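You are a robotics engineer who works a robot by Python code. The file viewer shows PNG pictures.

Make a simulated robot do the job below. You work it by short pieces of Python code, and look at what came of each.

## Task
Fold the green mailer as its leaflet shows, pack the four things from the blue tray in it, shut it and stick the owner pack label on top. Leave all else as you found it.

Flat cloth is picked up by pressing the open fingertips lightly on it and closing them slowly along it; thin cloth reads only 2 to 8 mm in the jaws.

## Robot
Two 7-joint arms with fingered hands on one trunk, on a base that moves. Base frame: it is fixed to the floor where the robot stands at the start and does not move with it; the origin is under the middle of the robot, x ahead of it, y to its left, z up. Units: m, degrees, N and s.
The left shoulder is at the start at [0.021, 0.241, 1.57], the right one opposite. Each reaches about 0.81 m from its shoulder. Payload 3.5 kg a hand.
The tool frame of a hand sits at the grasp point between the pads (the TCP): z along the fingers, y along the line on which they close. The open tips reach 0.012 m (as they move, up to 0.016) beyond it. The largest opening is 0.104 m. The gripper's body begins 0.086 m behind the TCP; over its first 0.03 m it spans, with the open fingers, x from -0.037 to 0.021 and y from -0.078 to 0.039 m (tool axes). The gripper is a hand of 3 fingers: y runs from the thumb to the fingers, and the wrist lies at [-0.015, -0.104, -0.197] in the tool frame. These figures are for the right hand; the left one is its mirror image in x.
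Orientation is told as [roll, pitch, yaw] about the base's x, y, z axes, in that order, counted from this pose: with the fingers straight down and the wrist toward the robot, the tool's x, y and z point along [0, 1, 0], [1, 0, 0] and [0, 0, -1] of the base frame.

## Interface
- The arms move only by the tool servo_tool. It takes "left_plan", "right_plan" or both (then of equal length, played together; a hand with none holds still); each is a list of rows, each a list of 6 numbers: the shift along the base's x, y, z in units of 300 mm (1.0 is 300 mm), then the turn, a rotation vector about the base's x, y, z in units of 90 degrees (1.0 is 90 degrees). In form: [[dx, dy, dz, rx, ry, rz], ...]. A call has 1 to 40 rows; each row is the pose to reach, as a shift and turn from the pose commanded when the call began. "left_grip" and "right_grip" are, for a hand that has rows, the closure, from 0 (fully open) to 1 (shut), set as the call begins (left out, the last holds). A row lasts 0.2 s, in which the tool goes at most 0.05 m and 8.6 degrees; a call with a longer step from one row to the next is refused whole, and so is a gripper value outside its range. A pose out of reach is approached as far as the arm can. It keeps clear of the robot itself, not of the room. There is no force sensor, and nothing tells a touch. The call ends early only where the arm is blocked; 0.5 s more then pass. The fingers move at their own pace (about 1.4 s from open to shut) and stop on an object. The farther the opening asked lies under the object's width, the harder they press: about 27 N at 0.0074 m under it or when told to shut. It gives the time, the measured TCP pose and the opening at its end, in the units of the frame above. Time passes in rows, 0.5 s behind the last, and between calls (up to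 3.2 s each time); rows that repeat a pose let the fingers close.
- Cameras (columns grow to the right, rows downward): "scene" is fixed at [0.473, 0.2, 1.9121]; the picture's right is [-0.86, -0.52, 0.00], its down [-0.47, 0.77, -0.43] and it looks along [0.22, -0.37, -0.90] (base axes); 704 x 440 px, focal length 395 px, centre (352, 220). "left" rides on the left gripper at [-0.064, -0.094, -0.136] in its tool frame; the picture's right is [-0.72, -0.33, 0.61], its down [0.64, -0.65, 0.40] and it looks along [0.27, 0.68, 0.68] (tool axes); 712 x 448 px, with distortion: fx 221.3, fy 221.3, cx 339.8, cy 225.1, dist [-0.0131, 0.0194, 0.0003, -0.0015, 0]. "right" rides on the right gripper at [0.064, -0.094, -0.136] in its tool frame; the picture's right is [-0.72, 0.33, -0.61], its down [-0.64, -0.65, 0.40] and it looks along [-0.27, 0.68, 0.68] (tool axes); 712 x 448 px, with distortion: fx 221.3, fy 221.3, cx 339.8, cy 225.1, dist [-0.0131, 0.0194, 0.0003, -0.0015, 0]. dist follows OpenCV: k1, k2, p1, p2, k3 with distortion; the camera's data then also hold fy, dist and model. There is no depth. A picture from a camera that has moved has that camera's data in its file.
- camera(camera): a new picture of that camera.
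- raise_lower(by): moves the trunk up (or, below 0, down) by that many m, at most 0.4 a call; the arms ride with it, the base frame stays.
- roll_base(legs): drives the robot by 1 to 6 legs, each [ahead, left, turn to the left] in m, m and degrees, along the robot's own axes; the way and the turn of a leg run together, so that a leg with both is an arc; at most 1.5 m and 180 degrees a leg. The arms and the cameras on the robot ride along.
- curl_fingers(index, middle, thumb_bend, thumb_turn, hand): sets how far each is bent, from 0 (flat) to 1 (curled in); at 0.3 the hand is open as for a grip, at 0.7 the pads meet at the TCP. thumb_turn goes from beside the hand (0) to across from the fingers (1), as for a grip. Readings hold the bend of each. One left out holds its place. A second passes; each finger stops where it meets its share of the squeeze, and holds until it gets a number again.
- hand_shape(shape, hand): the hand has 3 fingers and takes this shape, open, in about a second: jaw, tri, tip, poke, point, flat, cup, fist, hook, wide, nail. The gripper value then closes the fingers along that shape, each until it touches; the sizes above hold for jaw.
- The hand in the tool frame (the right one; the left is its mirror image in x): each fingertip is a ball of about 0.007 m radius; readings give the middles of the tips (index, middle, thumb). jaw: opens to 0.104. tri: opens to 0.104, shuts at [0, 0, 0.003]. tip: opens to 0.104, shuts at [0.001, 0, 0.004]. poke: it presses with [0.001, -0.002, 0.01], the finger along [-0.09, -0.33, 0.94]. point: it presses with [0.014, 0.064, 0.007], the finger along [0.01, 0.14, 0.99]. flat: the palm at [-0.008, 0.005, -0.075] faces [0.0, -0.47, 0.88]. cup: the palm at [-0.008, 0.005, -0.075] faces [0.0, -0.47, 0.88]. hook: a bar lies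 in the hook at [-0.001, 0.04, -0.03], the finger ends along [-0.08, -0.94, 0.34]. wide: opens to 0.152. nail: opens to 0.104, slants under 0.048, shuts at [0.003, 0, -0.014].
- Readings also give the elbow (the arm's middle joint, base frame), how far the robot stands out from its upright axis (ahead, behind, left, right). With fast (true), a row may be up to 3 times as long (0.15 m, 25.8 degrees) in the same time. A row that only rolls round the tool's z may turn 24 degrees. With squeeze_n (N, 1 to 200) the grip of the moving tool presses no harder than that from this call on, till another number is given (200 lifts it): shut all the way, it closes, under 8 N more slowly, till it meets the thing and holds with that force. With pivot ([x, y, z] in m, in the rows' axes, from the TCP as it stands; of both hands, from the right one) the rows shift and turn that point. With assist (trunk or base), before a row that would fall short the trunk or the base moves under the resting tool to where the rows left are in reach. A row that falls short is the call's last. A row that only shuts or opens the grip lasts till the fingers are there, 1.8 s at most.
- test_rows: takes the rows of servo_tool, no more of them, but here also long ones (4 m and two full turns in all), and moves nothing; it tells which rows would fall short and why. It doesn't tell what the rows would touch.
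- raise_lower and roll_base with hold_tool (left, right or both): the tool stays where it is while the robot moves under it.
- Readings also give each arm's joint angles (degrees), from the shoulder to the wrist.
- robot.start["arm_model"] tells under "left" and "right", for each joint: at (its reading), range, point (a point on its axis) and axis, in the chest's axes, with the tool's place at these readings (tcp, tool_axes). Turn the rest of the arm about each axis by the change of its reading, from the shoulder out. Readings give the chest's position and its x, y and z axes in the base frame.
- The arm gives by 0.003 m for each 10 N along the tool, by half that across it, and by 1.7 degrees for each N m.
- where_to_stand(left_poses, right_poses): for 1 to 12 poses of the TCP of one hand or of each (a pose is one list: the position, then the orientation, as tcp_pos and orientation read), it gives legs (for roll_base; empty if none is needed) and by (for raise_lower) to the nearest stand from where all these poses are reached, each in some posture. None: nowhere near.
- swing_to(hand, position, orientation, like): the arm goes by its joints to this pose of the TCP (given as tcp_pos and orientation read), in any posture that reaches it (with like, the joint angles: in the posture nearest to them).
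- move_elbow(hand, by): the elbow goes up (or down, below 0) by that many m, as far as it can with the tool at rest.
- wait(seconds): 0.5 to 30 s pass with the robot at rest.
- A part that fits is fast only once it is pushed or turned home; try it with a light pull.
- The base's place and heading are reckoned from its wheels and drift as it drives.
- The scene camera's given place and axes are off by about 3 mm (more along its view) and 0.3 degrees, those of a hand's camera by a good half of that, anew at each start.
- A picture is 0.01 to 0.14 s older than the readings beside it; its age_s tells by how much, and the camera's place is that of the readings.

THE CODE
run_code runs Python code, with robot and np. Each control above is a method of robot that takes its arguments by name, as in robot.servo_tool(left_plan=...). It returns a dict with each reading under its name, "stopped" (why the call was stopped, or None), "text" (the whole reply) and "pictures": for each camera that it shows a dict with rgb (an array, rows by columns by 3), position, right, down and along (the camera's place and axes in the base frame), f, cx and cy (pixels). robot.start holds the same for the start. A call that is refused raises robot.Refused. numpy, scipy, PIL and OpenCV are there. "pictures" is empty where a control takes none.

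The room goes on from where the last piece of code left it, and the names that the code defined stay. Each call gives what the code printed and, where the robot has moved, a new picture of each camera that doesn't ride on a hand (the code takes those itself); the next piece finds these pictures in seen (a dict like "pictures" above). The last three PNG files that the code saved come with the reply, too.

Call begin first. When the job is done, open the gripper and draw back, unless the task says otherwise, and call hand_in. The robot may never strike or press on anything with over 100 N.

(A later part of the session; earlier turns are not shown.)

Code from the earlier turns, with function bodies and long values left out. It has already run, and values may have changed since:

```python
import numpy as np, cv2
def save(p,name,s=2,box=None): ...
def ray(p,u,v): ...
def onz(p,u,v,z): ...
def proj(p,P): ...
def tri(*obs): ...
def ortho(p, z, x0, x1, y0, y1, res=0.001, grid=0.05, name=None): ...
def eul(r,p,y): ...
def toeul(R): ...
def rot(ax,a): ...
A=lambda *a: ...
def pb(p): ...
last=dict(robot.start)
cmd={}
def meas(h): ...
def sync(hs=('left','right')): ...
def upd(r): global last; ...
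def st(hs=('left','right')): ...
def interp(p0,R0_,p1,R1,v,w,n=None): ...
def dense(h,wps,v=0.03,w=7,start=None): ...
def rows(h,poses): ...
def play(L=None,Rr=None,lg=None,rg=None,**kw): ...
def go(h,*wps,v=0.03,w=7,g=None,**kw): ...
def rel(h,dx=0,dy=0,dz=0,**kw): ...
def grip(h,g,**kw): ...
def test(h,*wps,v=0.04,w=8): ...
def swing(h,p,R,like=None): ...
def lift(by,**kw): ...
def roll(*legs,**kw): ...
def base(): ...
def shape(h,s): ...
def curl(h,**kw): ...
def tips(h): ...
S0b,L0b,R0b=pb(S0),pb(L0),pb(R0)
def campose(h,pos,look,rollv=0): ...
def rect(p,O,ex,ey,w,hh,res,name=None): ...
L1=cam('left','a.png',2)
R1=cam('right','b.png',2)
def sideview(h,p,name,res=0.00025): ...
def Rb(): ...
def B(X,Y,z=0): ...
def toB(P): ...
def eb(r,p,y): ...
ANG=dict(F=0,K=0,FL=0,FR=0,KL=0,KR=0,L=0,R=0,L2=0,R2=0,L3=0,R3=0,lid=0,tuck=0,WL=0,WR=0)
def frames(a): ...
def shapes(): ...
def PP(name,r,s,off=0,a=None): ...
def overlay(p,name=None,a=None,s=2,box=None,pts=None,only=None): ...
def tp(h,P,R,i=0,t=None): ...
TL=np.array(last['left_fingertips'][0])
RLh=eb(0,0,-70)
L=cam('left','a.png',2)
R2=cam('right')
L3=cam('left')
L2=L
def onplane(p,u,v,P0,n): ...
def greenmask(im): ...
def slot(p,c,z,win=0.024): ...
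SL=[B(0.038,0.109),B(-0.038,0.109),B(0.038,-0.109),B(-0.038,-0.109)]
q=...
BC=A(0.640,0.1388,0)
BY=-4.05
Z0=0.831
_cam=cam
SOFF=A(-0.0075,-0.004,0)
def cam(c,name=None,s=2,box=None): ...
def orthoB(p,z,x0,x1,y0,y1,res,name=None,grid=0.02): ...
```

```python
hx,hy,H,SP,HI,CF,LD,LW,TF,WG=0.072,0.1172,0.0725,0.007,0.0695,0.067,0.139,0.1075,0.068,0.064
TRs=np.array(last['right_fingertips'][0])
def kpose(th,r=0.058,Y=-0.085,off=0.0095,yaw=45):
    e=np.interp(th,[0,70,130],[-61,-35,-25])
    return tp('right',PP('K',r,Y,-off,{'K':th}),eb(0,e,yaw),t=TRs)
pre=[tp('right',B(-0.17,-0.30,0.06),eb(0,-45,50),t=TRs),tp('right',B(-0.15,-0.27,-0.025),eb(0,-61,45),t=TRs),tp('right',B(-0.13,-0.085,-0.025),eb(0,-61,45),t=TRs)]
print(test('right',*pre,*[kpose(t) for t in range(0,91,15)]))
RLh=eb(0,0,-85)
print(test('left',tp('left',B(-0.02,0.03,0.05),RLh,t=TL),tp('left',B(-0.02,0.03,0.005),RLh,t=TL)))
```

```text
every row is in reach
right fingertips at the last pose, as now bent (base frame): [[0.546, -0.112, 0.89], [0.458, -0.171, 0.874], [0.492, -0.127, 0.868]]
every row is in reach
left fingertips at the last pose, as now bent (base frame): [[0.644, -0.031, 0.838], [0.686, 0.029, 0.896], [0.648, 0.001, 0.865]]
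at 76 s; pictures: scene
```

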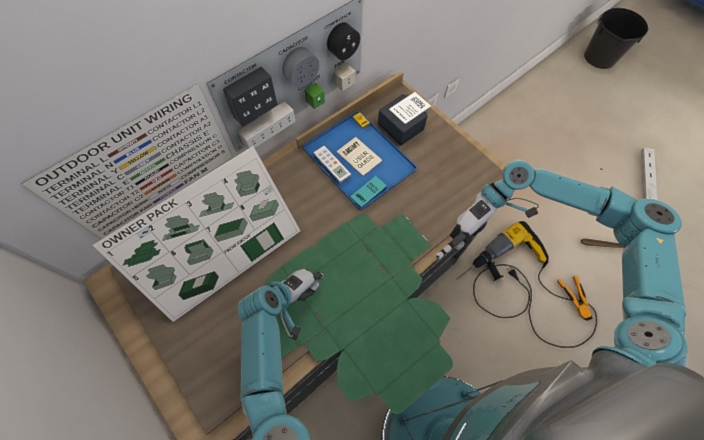

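```python
go('left',tp('left',B(-0.02,0.03,0.04),RLh,t=TL),tp('left',B(-0.02,0.03,0.015),RLh,t=TL))
go('left',tp('left',B(-0.02,0.03,0.005),RLh,t=TL),v=0.005); st('left'); print(toB(tips('left')).round(4))
go('right',*pre[:2],v=0.025); st('right'); print(toB(tips('right')).round(4))
R=cam('right','b.png',2); L=cam('left'); overlay(L,'a.png');
```

```text
left pos [0.6331 0.2306 0.8412] rpy [  0.   -0.2 -89.3] err mm [-1.5 -0.1  3.2] deg 0.3 w 0.0 J [81.2, 16.3, -99.8, 44.4, 128.6, -55.7, -78.3] elb [0.41 0.44 1.13]
[[-0.0212  0.0269  0.0103]
 [-0.004   0.0995  0.0686]
 [-0.0299  0.0593  0.0368]]
right pos [ 0.4578 -0.1455  0.7197] rpy [ -0.2 -61.2  41. ] err mm [1.2 0.8 1.1] deg 0.3 w 0.0461 J [5.9, 21.2, 3.7, 39.8, 142.8, -80.5, -138.7] elb [ 0.14 -0.21  0.94]
[[-0.1492 -0.2702 -0.0219]
 [-0.1933 -0.3418 -0.0896]
 [-0.1807 -0.2896 -0.0712]]
at 81 s; pictures: scene, b.png, a.png
```

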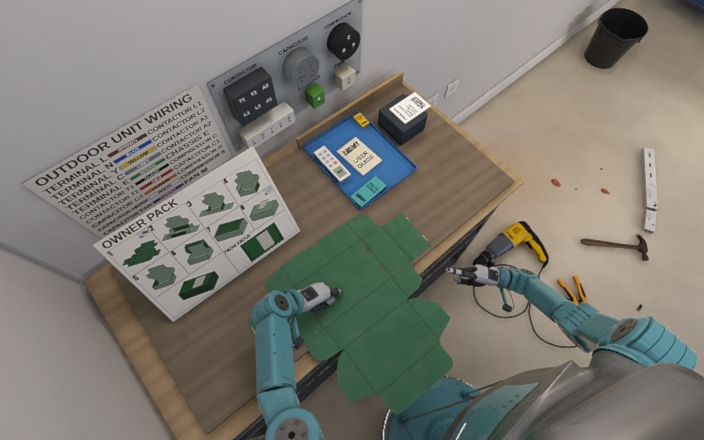

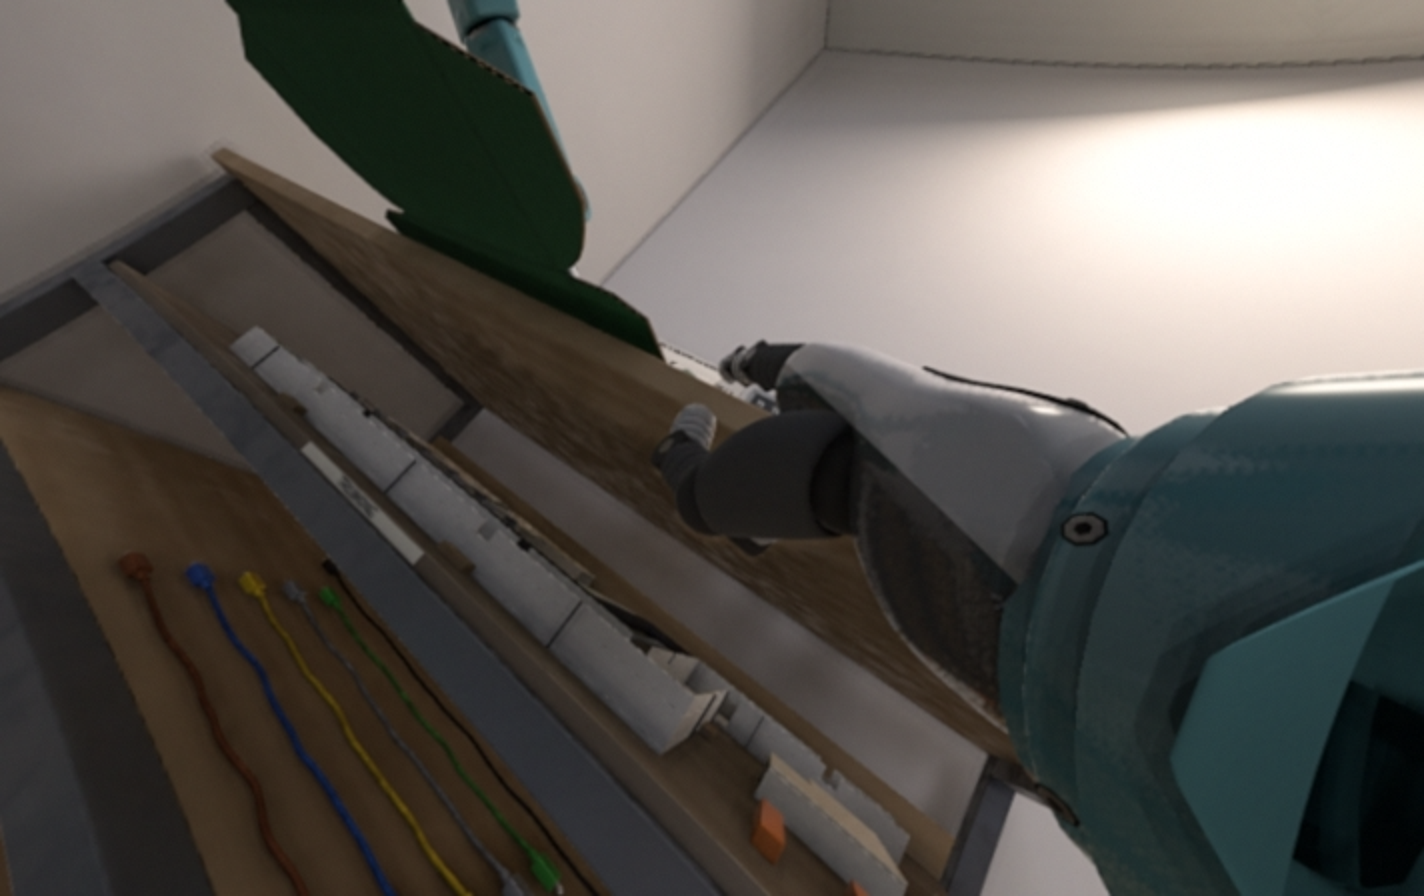

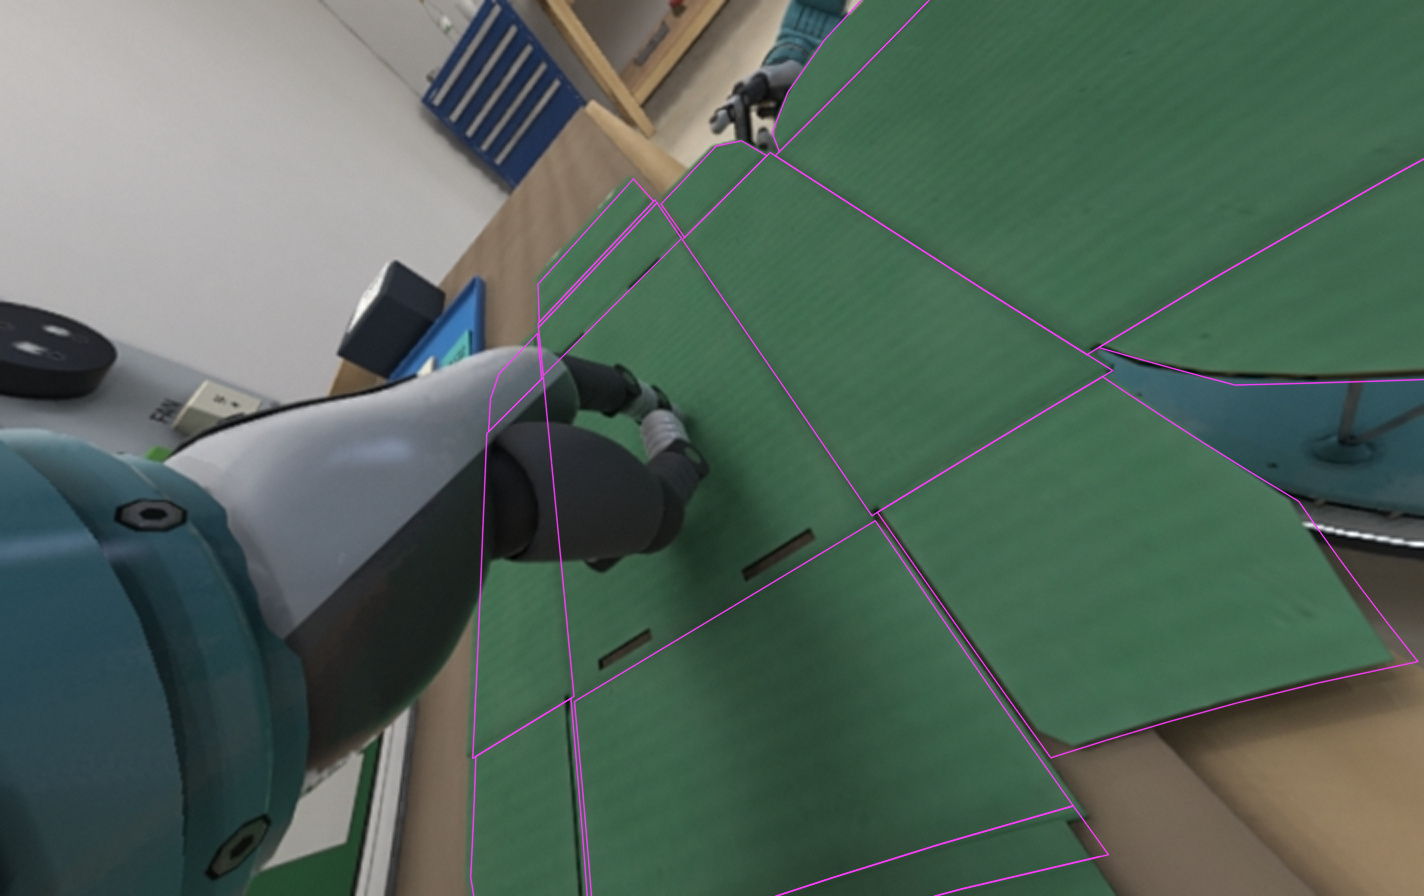

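```python
go('right',pre[2],v=0.025); st('right')
go('right',*[kpose(t) for t in range(0,51,5)],v=0.01); st(); print(toB(tips('right'))[0].round(4),PP('K',0.058,-0.085,-0.0095,{'K':50}).round(4),tips('right')[0].round(4))
ANG['K']=50
L=cam('left'); overlay(L,'a.png'); R=cam('right'); overlay(R,'b.png');
```

```text
right pos [0.492  0.0376 0.7195] rpy [ -0.1 -61.1  41. ] err mm [2.4 0.8 0.9] deg 0.1 w 0.0461 J [3.2, 2.8, -0.7, 55.5, 133.7, -60.5, -142.6] elb [ 0.13 -0.11  0.92]
left pos [0.6356 0.2303 0.8443] rpy [  0.   -1.6 -88.8] err mm [ 0.9 -0.3  6.3] deg 1.6 w 0.0 J [81.0, 16.7, -98.8, 44.1, 129.5, -56.0, -79.1] elb [0.41 0.44 1.13]
right pos [0.482  0.017  0.7962] rpy [  0.  -42.4  41.1] err mm [-1.1 -1.6 -0.9] deg 0.2 w 0.0423 J [-5.9, 29.4, -22.1, 102.2, 112.3, -15.3, -93.5] elb [ 0.09 -0.24  0.95]
[-0.1188 -0.0863  0.0342] [0.5177 0.0622 0.8708] [0.5154 0.0611 0.8652]
at 86 s; pictures: scene, a.png, b.png
```

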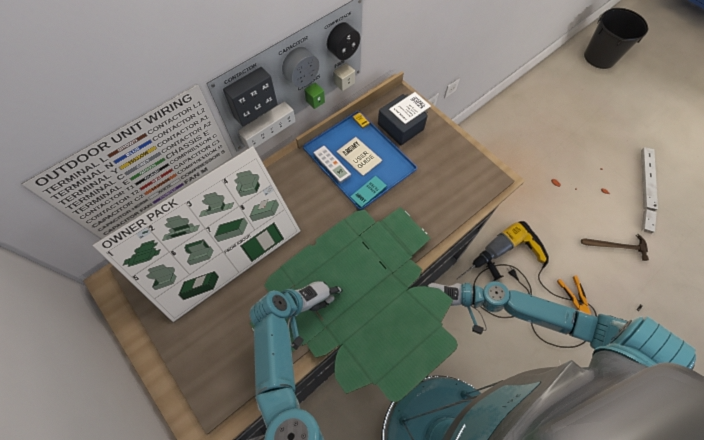

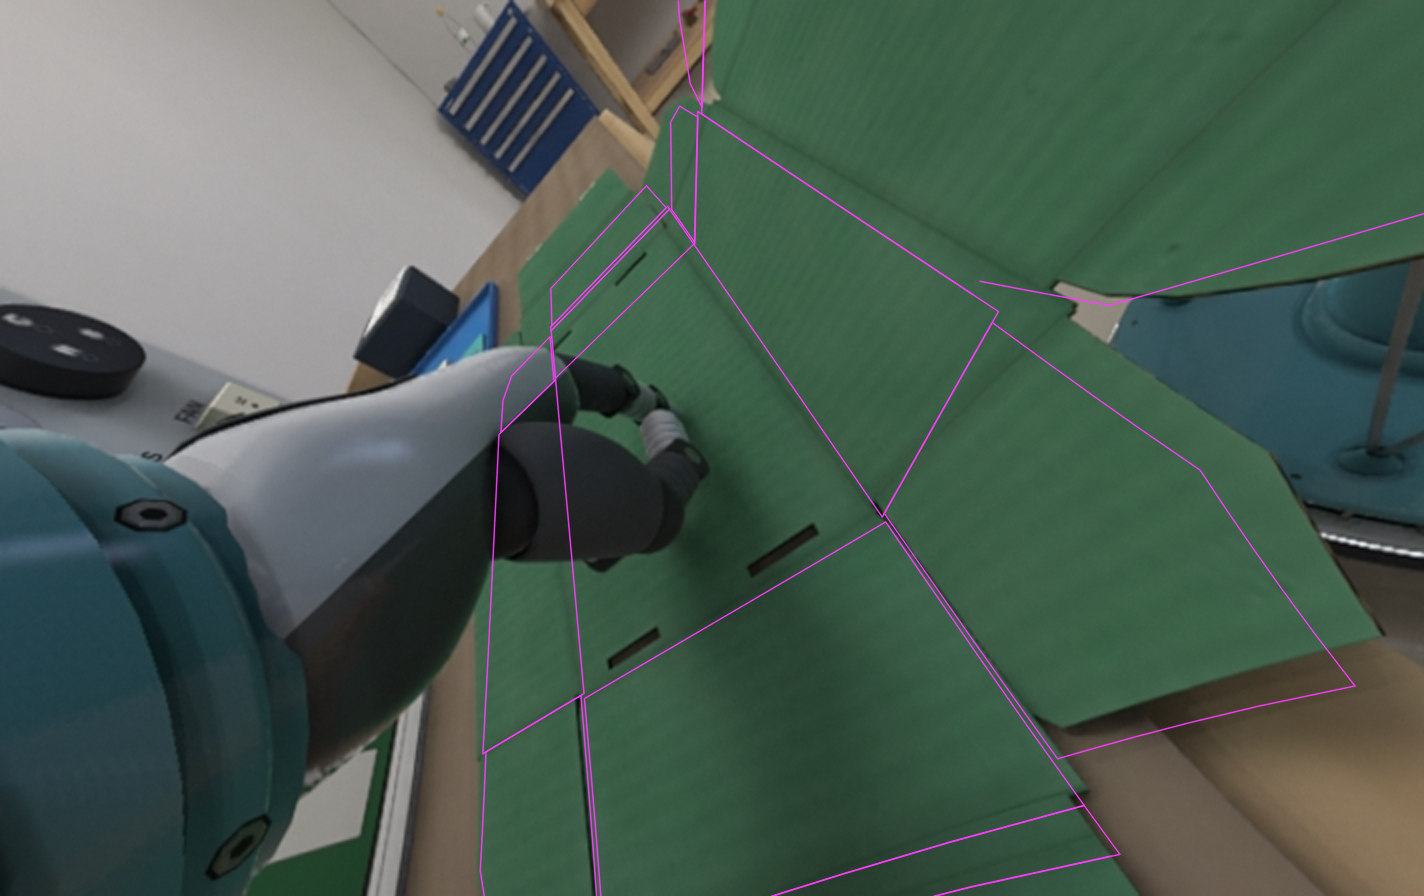

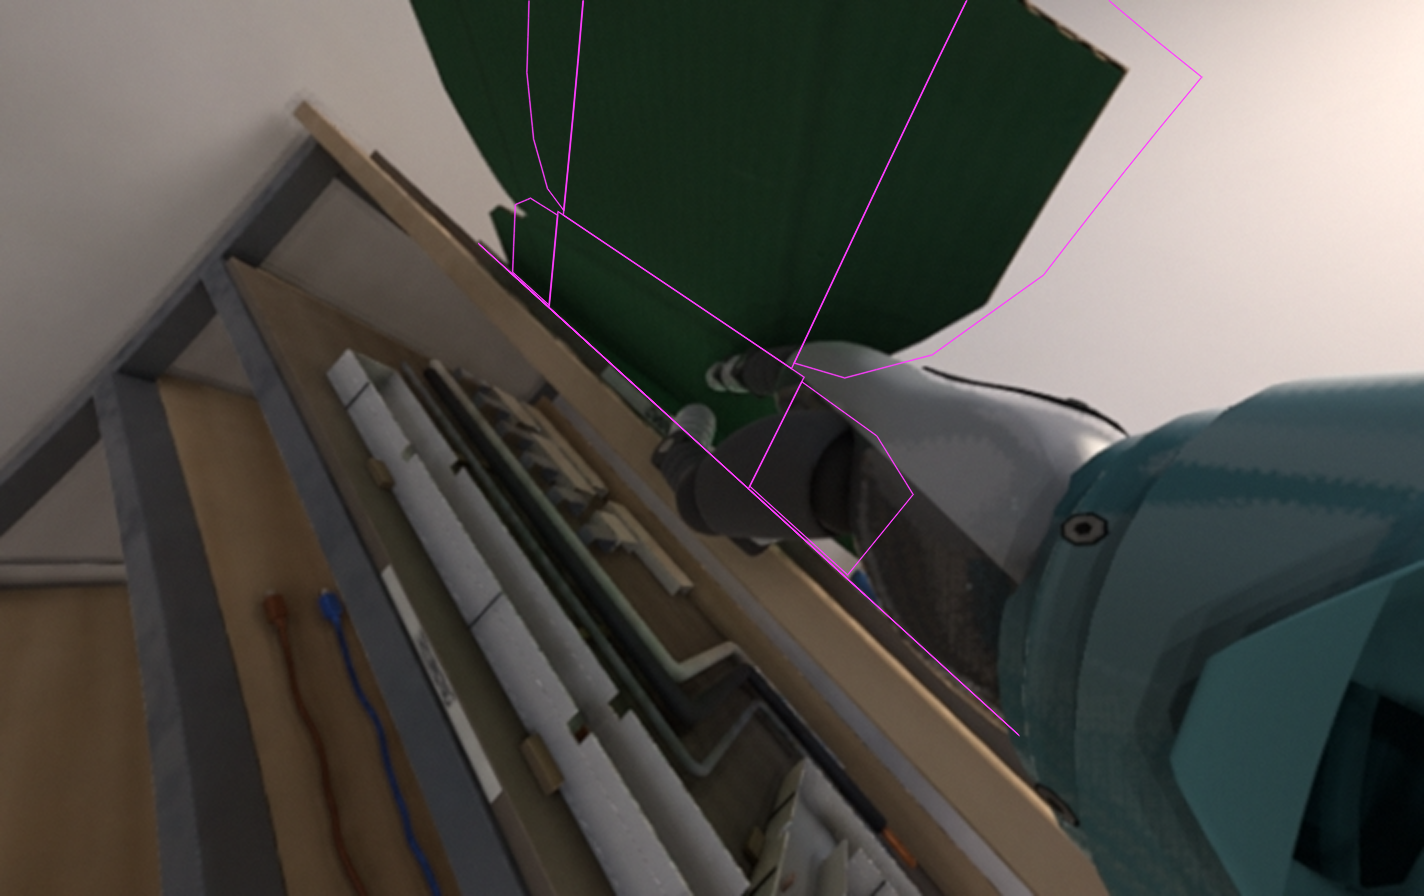

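```python
Lt=L
go('right',*[kpose(t) for t in range(45,-1,-5)],pre[2],v=0.01); st()
ANG['K']=10
L=cam('left'); overlay(L,'a.png'); R=cam('right'); overlay(R,'b.png'); overlay(Lt,'c.png',a={'K':25});
```

```text
left pos [0.6343 0.2309 0.8405] rpy [  0.1  -0.5 -89.1] err mm [-0.4  0.2  2.5] deg 0.5 w 0.0 J [81.0, 16.3, -99.5, 44.1, 128.8, -55.8, -78.7] elb [0.4  0.44 1.13]
right pos [0.4905 0.0385 0.7199] rpy [ -0.5 -61.3  41.2] err mm [0.9 1.7 1.3] deg 0.4 w 0.046 J [2.9, 2.0, 1.0, 55.8, 131.8, -61.3, -142.0] elb [ 0.13 -0.11  0.92]
at 89 s; pictures: scene, a.png, b.png, c.png
```

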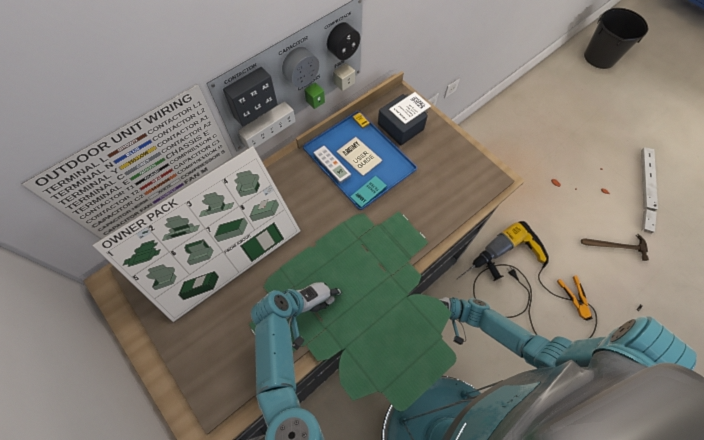

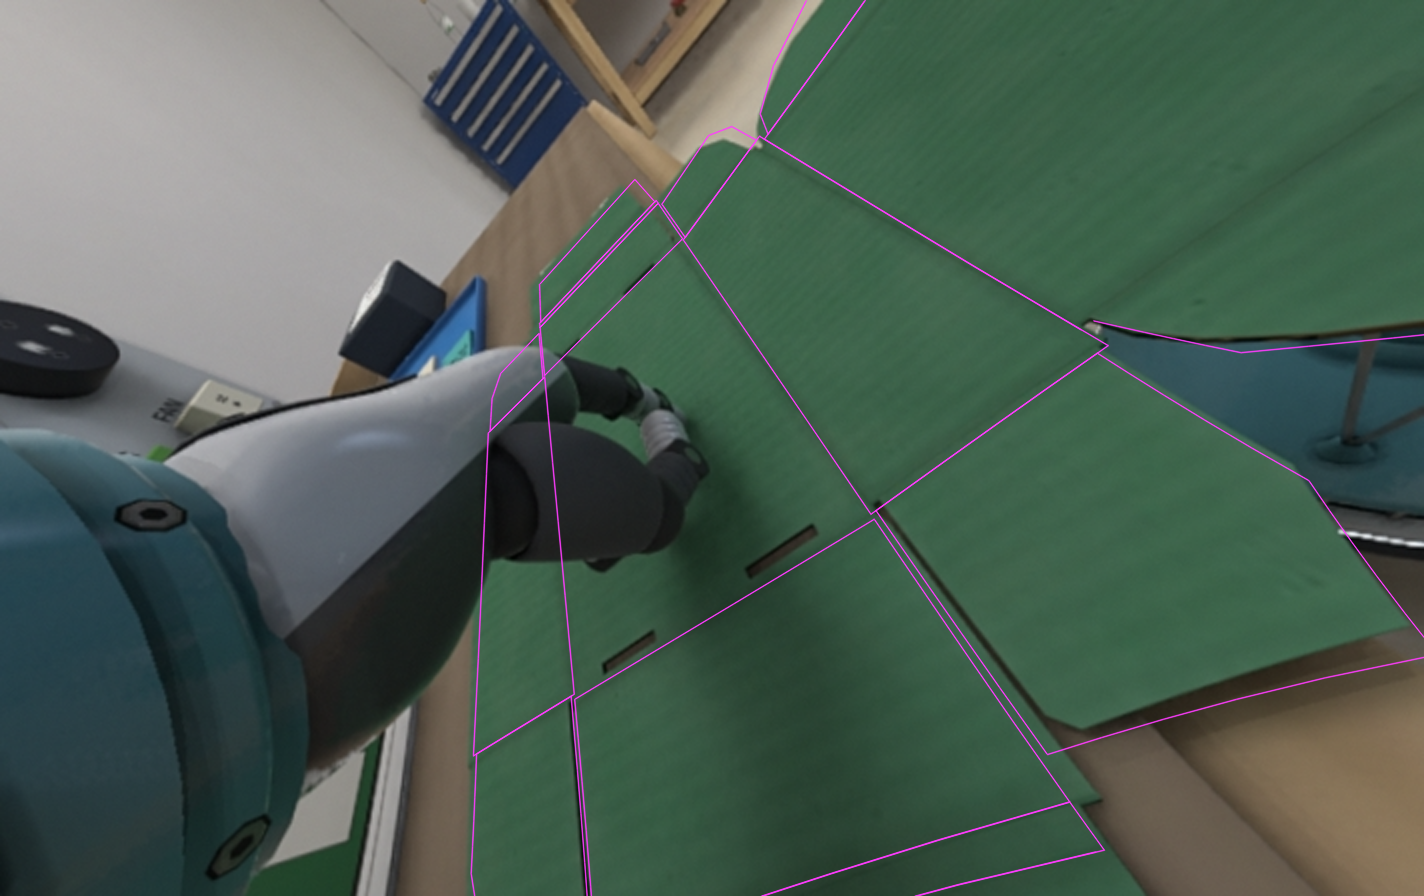

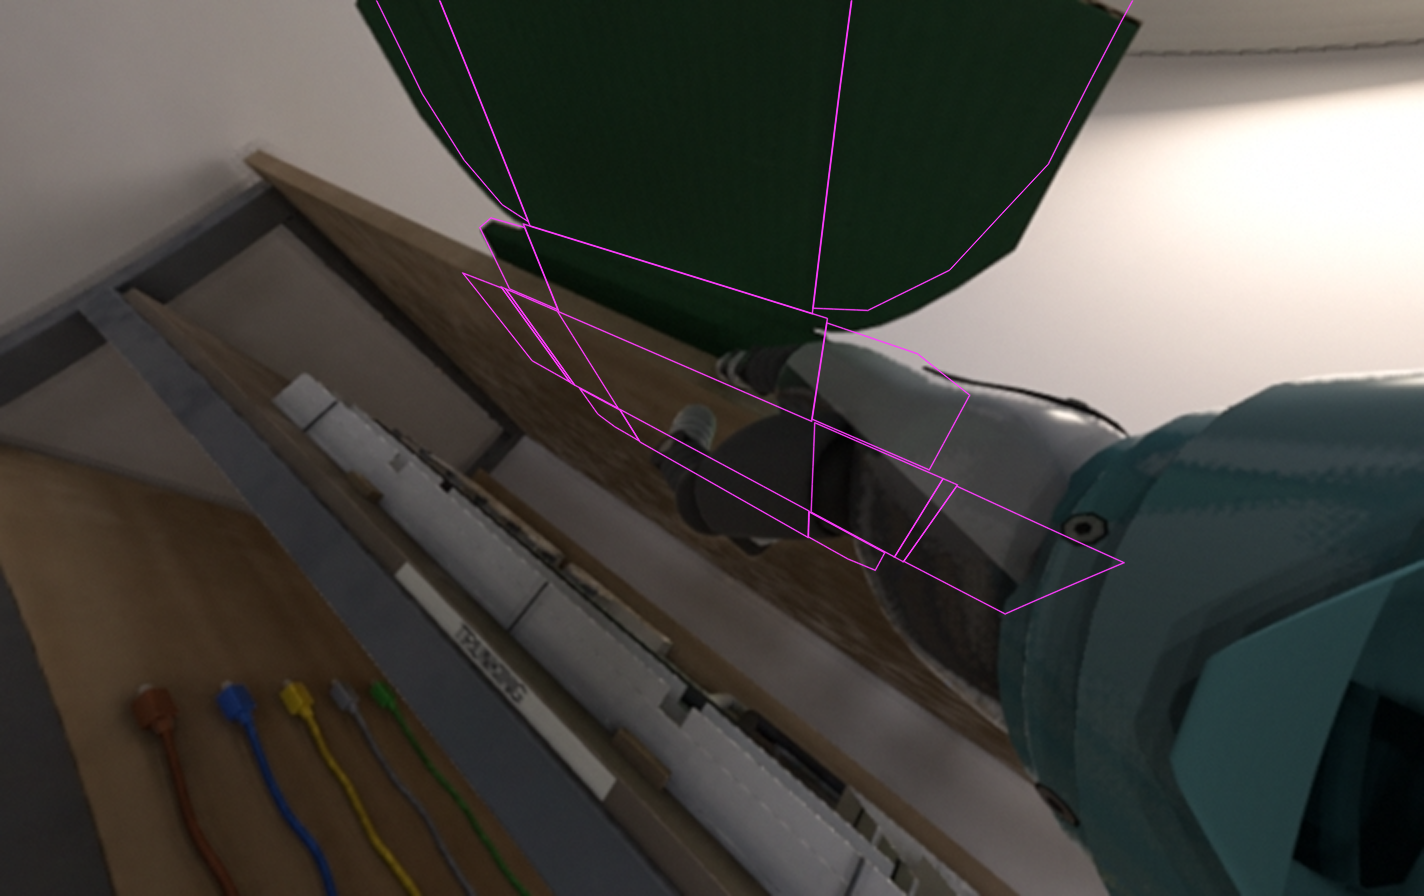

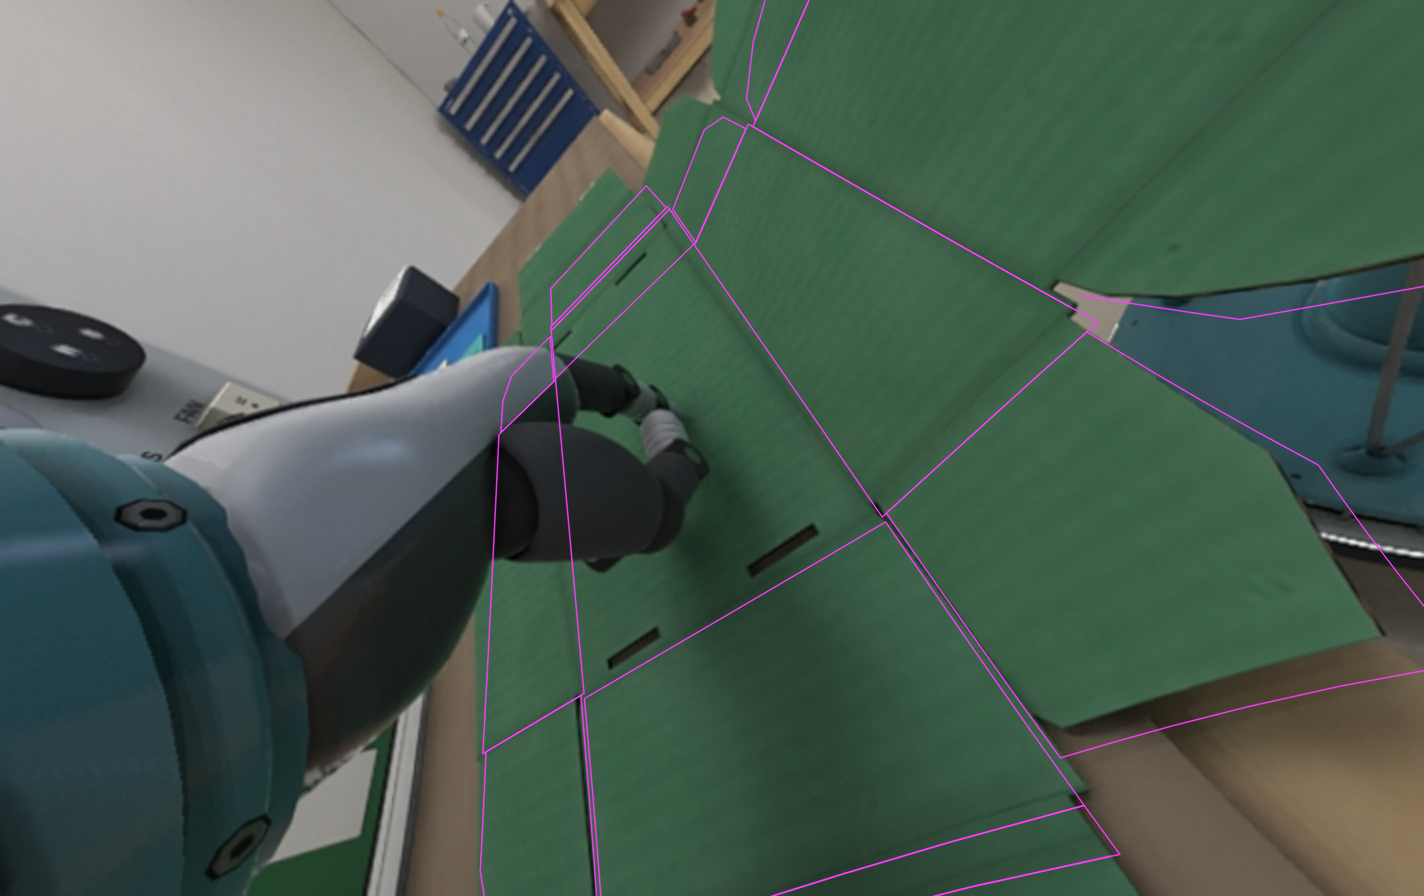

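```python
SLB=[A(0.038,0.1115),A(-0.038,0.1115),A(0.038,-0.1115),A(-0.038,-0.1115)]
def fitpose(ps,apply=True):
    global BC,BY
    a=[];b=[]
    for p in ps:
        for s in SLB:
            c=B(*s,0.003)
            if np.linalg.norm(p['position']-c)>0.33 and 'dist' in p: continue
            with np.errstate(all='ignore'): q=slot(p,c,Z0+0.003,0.03)
            if q is not None: a.append(s); b.append(q[:2]); print('  slot',s,'off',((q-c)[:2]*1000).round(1))
    a=np.array(a);b=np.array(b)
    if len(a)<2: print('too few'); return
    am,bm=a.mean(0),b.mean(0); da,db=a-am,b-bm
    th=np.arctan2((da[:,0]*db[:,1]-da[:,1]*db[:,0]).sum(),(da*db).sum())
    c=bm-rot('z',np.degrees(th))[:2,:2]@am
    print('pose',c.round(4),round(np.degrees(th),2))
    if apply: BC=A(*c,0); BY=np.degrees(th)
go('left',tp('left',B(-0.02,0.03,0.05),RLh,t=TL))
S=cam('scene'); L=cam('left'); fitpose([S,L])
RLh=eb(0,-10,-85)
def press(h,X,Y,R,t,z=0.004,zpre=0.035):
    go(h,tp(h,B(X,Y,zpre),R,t=t),tp(h,B(X,Y,0.016),R,t=t)); go(h,tp(h,B(X,Y,z),R,t=t),v=0.006); st(h); print(toB(tips(h)).round(4))
press('left',-0.04,0.01,RLh,TL,0.003)
go('right',tp('right',B(-0.134,-0.01,-0.02),eb(0,-61,45),t=TRs),v=0.02)
go('right',*[kpose(t,r=0.061,Y=-0.01) for t in range(5,71,5)],v=0.01); st(); print(toB(tips('right'))[0].round(4),toB(PP('K',0.061,-0.01,-0.0095,{'K':70})).round(4))
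ANG['K']=63
L=cam('left'); overlay(L,'a.png'); R=cam('right'); overlay(R,'b.png');
```

```text
slot [-0.038   0.1115] off [-1.2  0.5]
  slot [ 0.038  -0.1115] off [6.2 0.8]
  slot [-0.038  -0.1115] off [ 6.5 -1.7]
  slot [0.038  0.1115] off [-2.3  0.9]
  slot [-0.038   0.1115] off [-2.  -1.1]
pose [0.6422 0.1389] -2.04
left pos [0.6126 0.2099 0.8281] rpy [  0.  -10.5 -87.1] err mm [-0.4 -0.8  2.6] deg 0.5 w 0.0958 J [74.9, 21.6, -94.0, 52.4, 132.5, -49.1, -82.4] elb [0.39 0.47 1.11]
[[-0.0402  0.0065  0.0103]
 [-0.0238  0.0886  0.0532]
 [-0.049   0.0433  0.0287]]
left pos [0.6163 0.2092 0.8314] rpy [  0.2 -11.  -86.6] err mm [ 3.3 -1.5  5.9] deg 1.1 w 0.0959 J [76.1, 21.7, -96.3, 52.5, 135.7, -48.0, -83.3] elb [0.39 0.47 1.11]
right pos [0.4995 0.083  0.8208] rpy [  0.  -34.8  43.6] err mm [-1.   1.4  0.3] deg 0.7 w 0.0468 J [33.4, 45.1, -73.6, 108.4, 141.9, 19.4, -97.0] elb [ 0.23 -0.29  1.02]
[-0.1045 -0.0068  0.0592] [-0.1018 -0.01    0.0556]
at 97 s; pictures: scene, a.png, b.png
```

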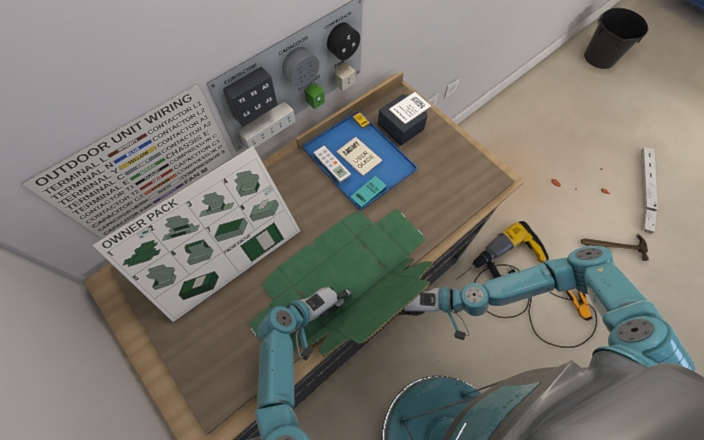

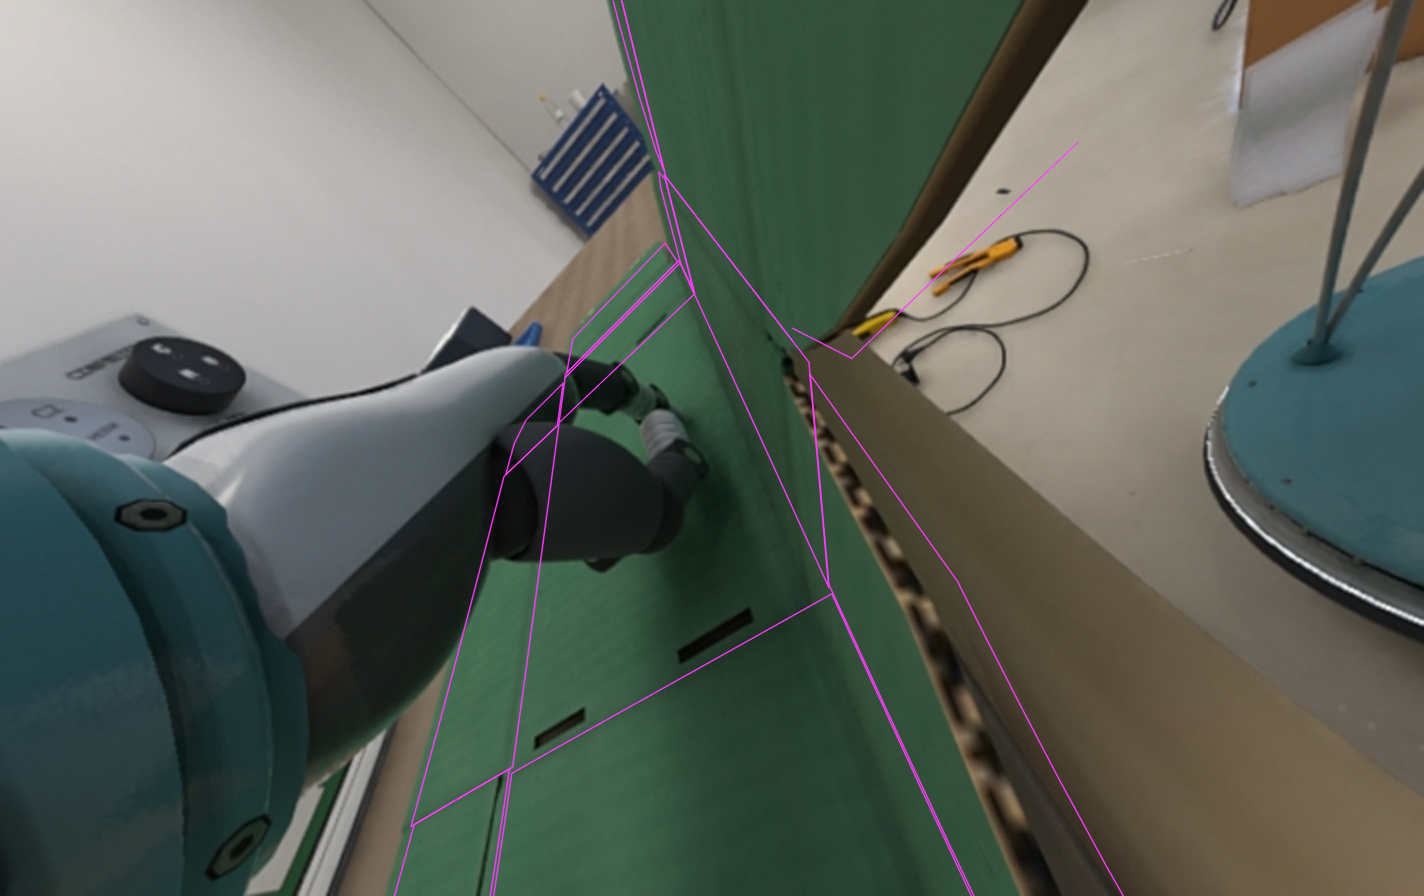

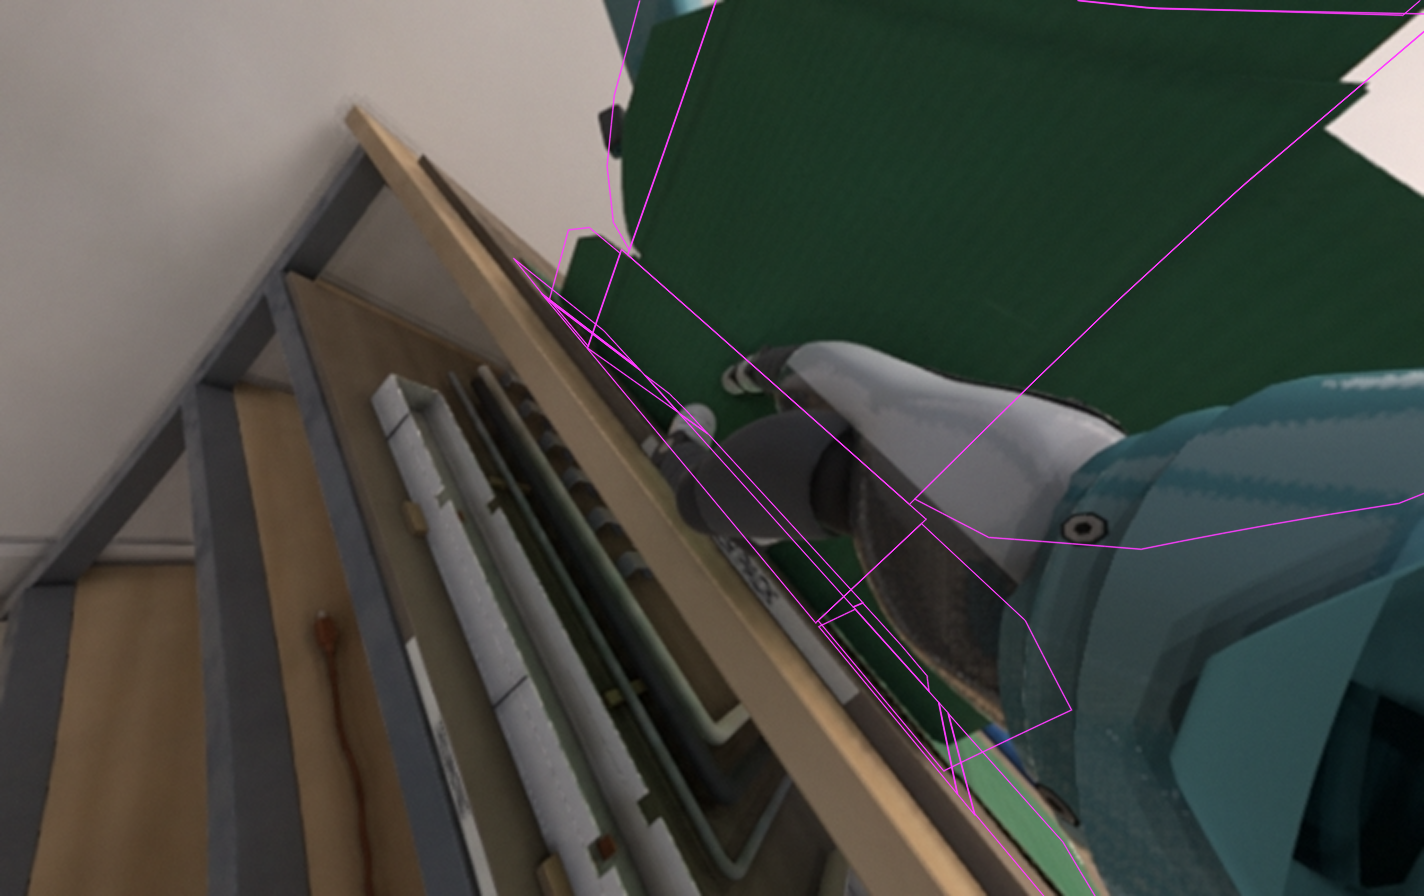

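```python
go('right',*[kpose(t,r=0.061,Y=-0.01) for t in range(65,29,-5)],v=0.01)
go('left',tp('left',B(-0.04,0.01,0.025),RLh,t=TL),tp('left',B(0.03,0.03,0.04),eb(0,-15,-85),t=TL),v=0.02)
roll([0.05,0,0],hold_tool='both'); base(); st()
ANG['K']=42
S=cam('scene'); L=cam('left'); fitpose([S,L]); overlay(L,'a.png'); overlay(S,'b.png',s=4,box=(230,190,480,430)); R=cam('right'); overlay(R,'c.png');
```

```text
['left hand out of reach, approached as far as the arm can: row 5 (row 5: the arm is stretched; short by 0.004 m and 0.0 degrees)']
robot (bench) [0.058 0.142] -0.2 chest [0.104 0.142 1.22 ] [[0.9452, -0.3051, -0.1166], [0.3072, 0.9517, 0.0], [0.1109, -0.0358, 0.9932]] [-0.314, 0.44]
left pos [0.6629 0.2198 0.8555] rpy [  0.  -13.5 -87.2] err mm [0. 0. 0.] deg 0.0 w 0.0 J [77.0, -0.7, -90.7, 1.1, 143.2, -74.0, -102.6] elb [0.41 0.35 1.12]
right pos [0.4868 0.0957 0.7741] rpy [ -0.2 -49.7  43.1] err mm [0. 0. 0.] deg 0.0 w 0.0614 J [-6.1, 7.8, -15.2, 90.0, 113.7, -29.3, -114.1] elb [ 0.08 -0.13  0.92]
too few
at 103 s; pictures: scene, a.png, b.png, c.png
```

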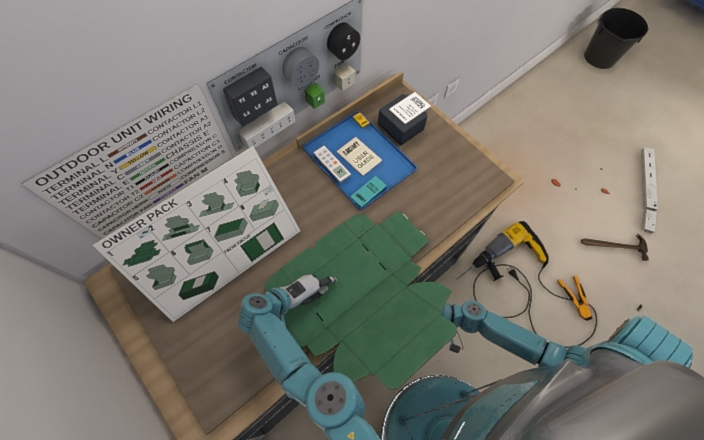

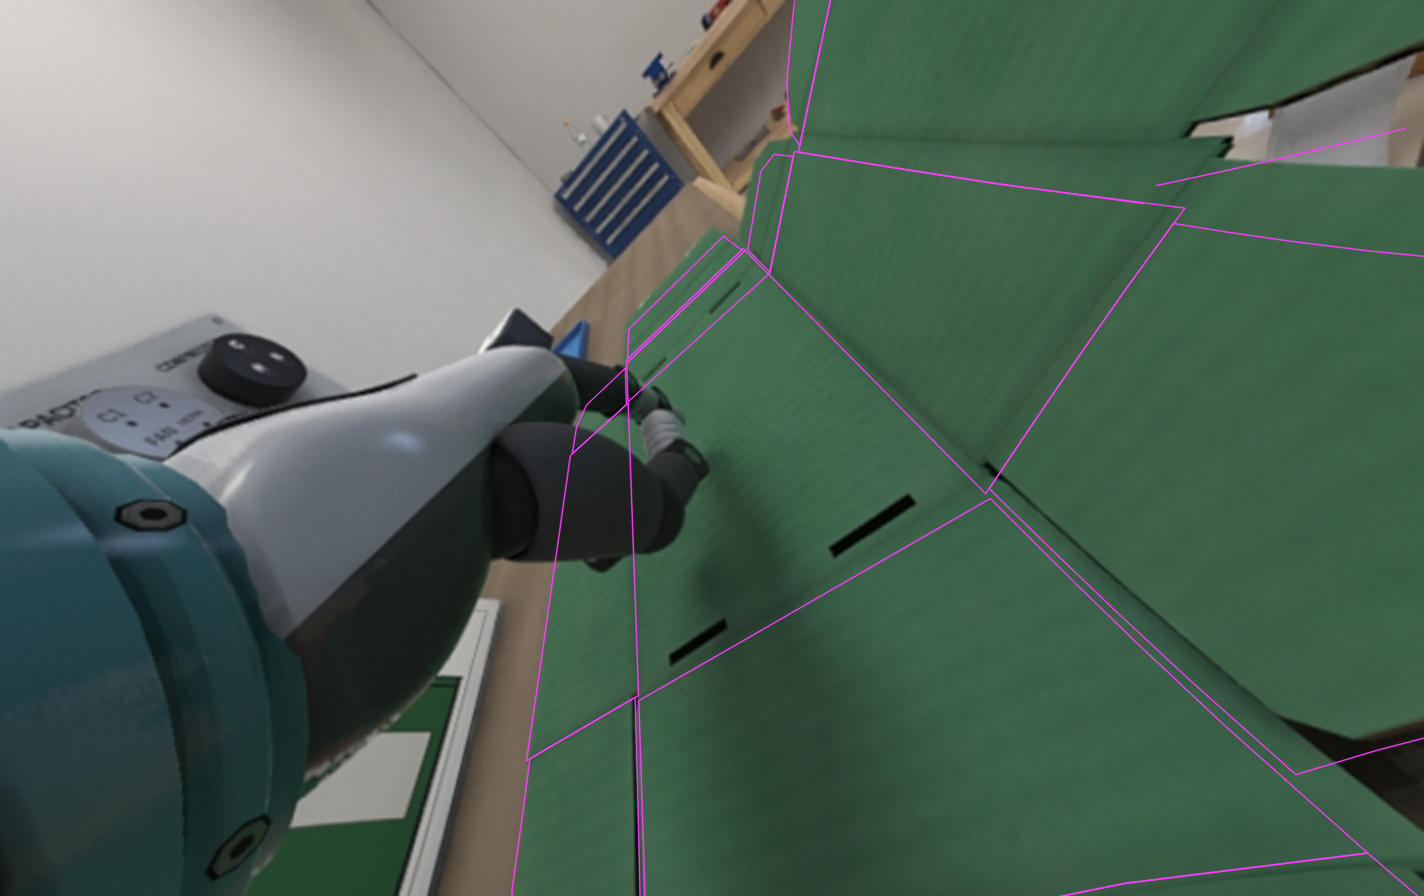

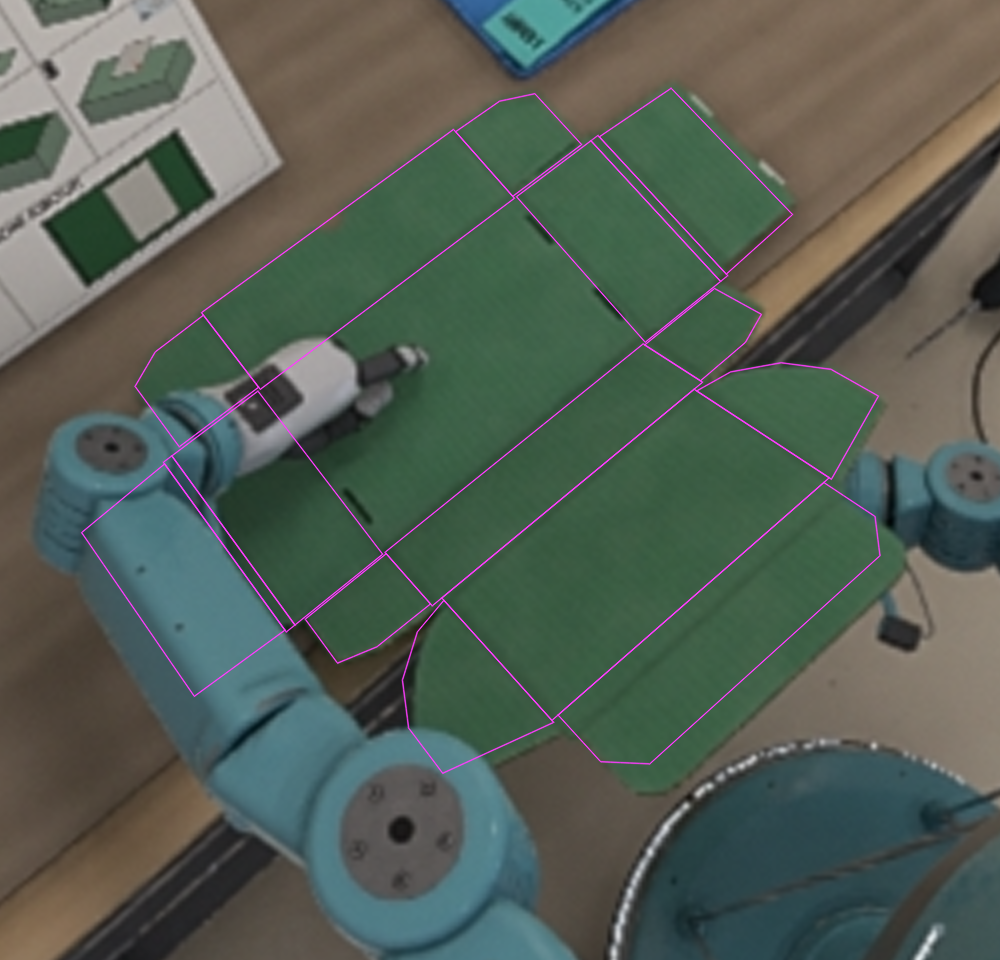

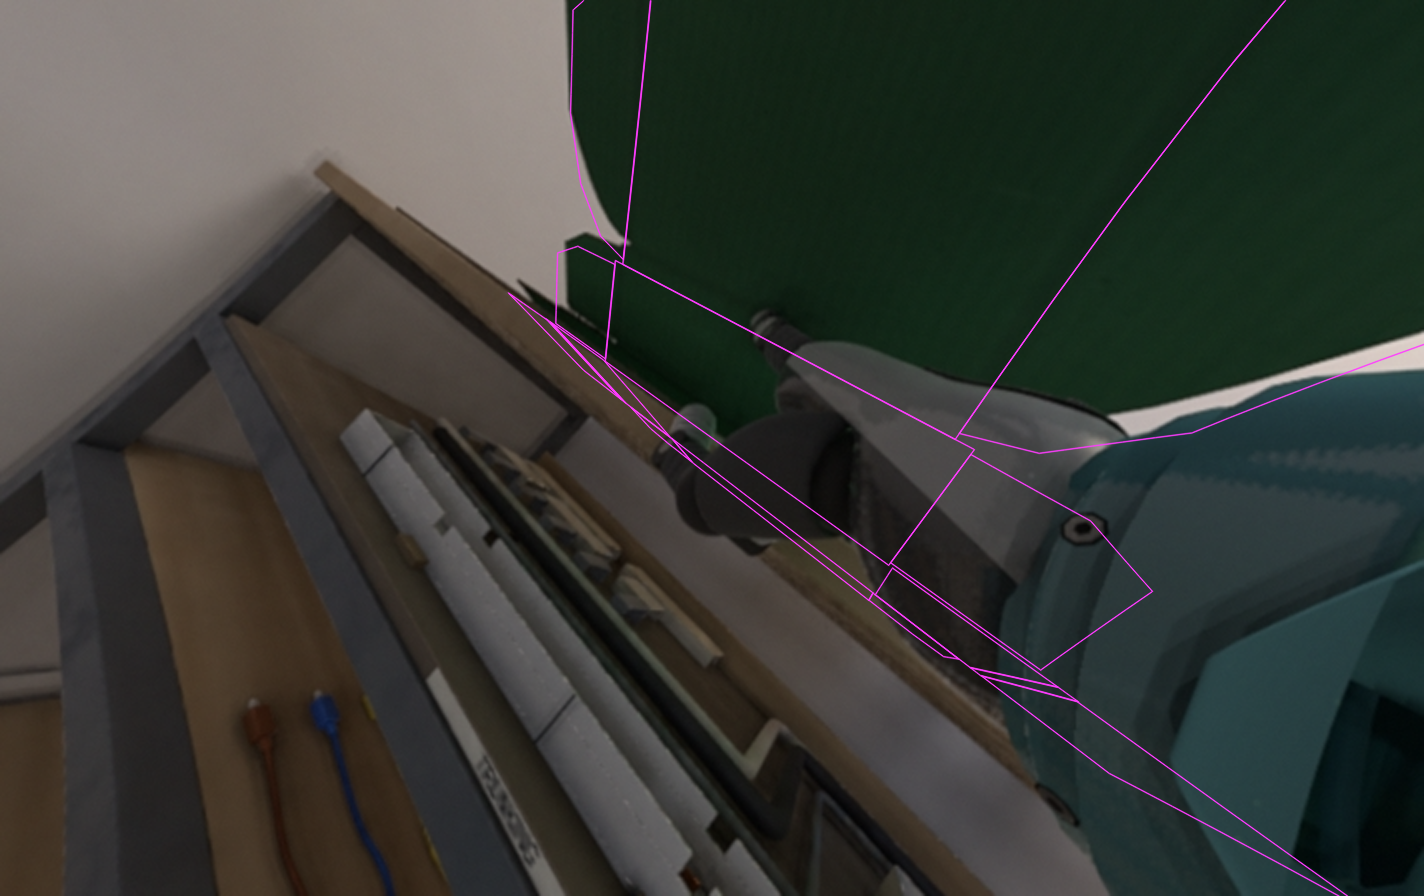

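```python
print(last['right_fingertips'],last['right_bend'],TRs); print(toB(tips('right')).round(4)); print(last['text'])
```

```text
[[0.0123, 0.1059, -0.039], [-0.0098, -0.0072, -0.0581], [0.0183, 0.031, -0.0269]] [0.0, 1.0, 1.0, 0.87] [ 0.0103  0.0902 -0.0175]
[[-0.1352 -0.0125  0.0491]
 [-0.1815 -0.0902 -0.0248]
 [-0.1671 -0.036  -0.0159]]
taken
at 103 s; pictures: none, as the robot has not moved
```

```python
go('right',cmd['right'][0]+Rb()@A(-0.025,-0.01,-0.03),v=0.015)
curl('right',index=0.05); print(last['right_fingertips'],last['right_bend'])
go('left',tp('left',B(0.0,0.05,0.06),eb(0,-15,-75),t=TL),v=0.02)
S=cam('scene'); L=cam('left'); fitpose([S,L]); overlay(L,'a.png'); overlay(S,'b.png',s=4,box=(230,190,480,430)); R=cam('right'); overlay(R,'c.png'); st()
```

```text
[[0.01, 0.0921, -0.0192], [-0.0098, -0.0072, -0.0581], [0.0183, 0.031, -0.0269]] [0.05, 1.0, 1.0, 0.87]
['left hand out of reach, approached as far as the arm can: row 1 (row 1: joint 4 at its end (1 is at the shoulder); short by 0.014 m and 3.0 degrees)']
  slot [-0.038   0.1115] off [-13.1  -2.9]
  slot [ 0.038  -0.1115] off [-9.  -2.8]
  slot [-0.038  -0.1115] off [-8.6 -4.5]
  slot [0.038  0.1115] off [-16.3  -0.2]
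  slot [-0.038   0.1115] off [-14.7  -1.5]
pose [0.6305 0.1367] -0.57
left pos [0.6629 0.2202 0.8555] rpy [ -0.  -13.4 -87.2] err mm [0. 0. 0.] deg 0.0 w 0.0 J [77.0, -0.6, -90.7, 1.2, 143.1, -74.0, -102.5] elb [0.41 0.35 1.12]
right pos [0.4619 0.0884 0.7438] rpy [ -0.2 -49.8  43.1] err mm [ 0.4  1.8 -0.3] deg 0.1 w 0.0463 J [-9.2, 4.6, -10.5, 85.0, 117.2, -36.3, -122.9] elb [ 0.07 -0.12  0.92]
at 105 s; pictures: scene, a.png, b.png, c.png
```

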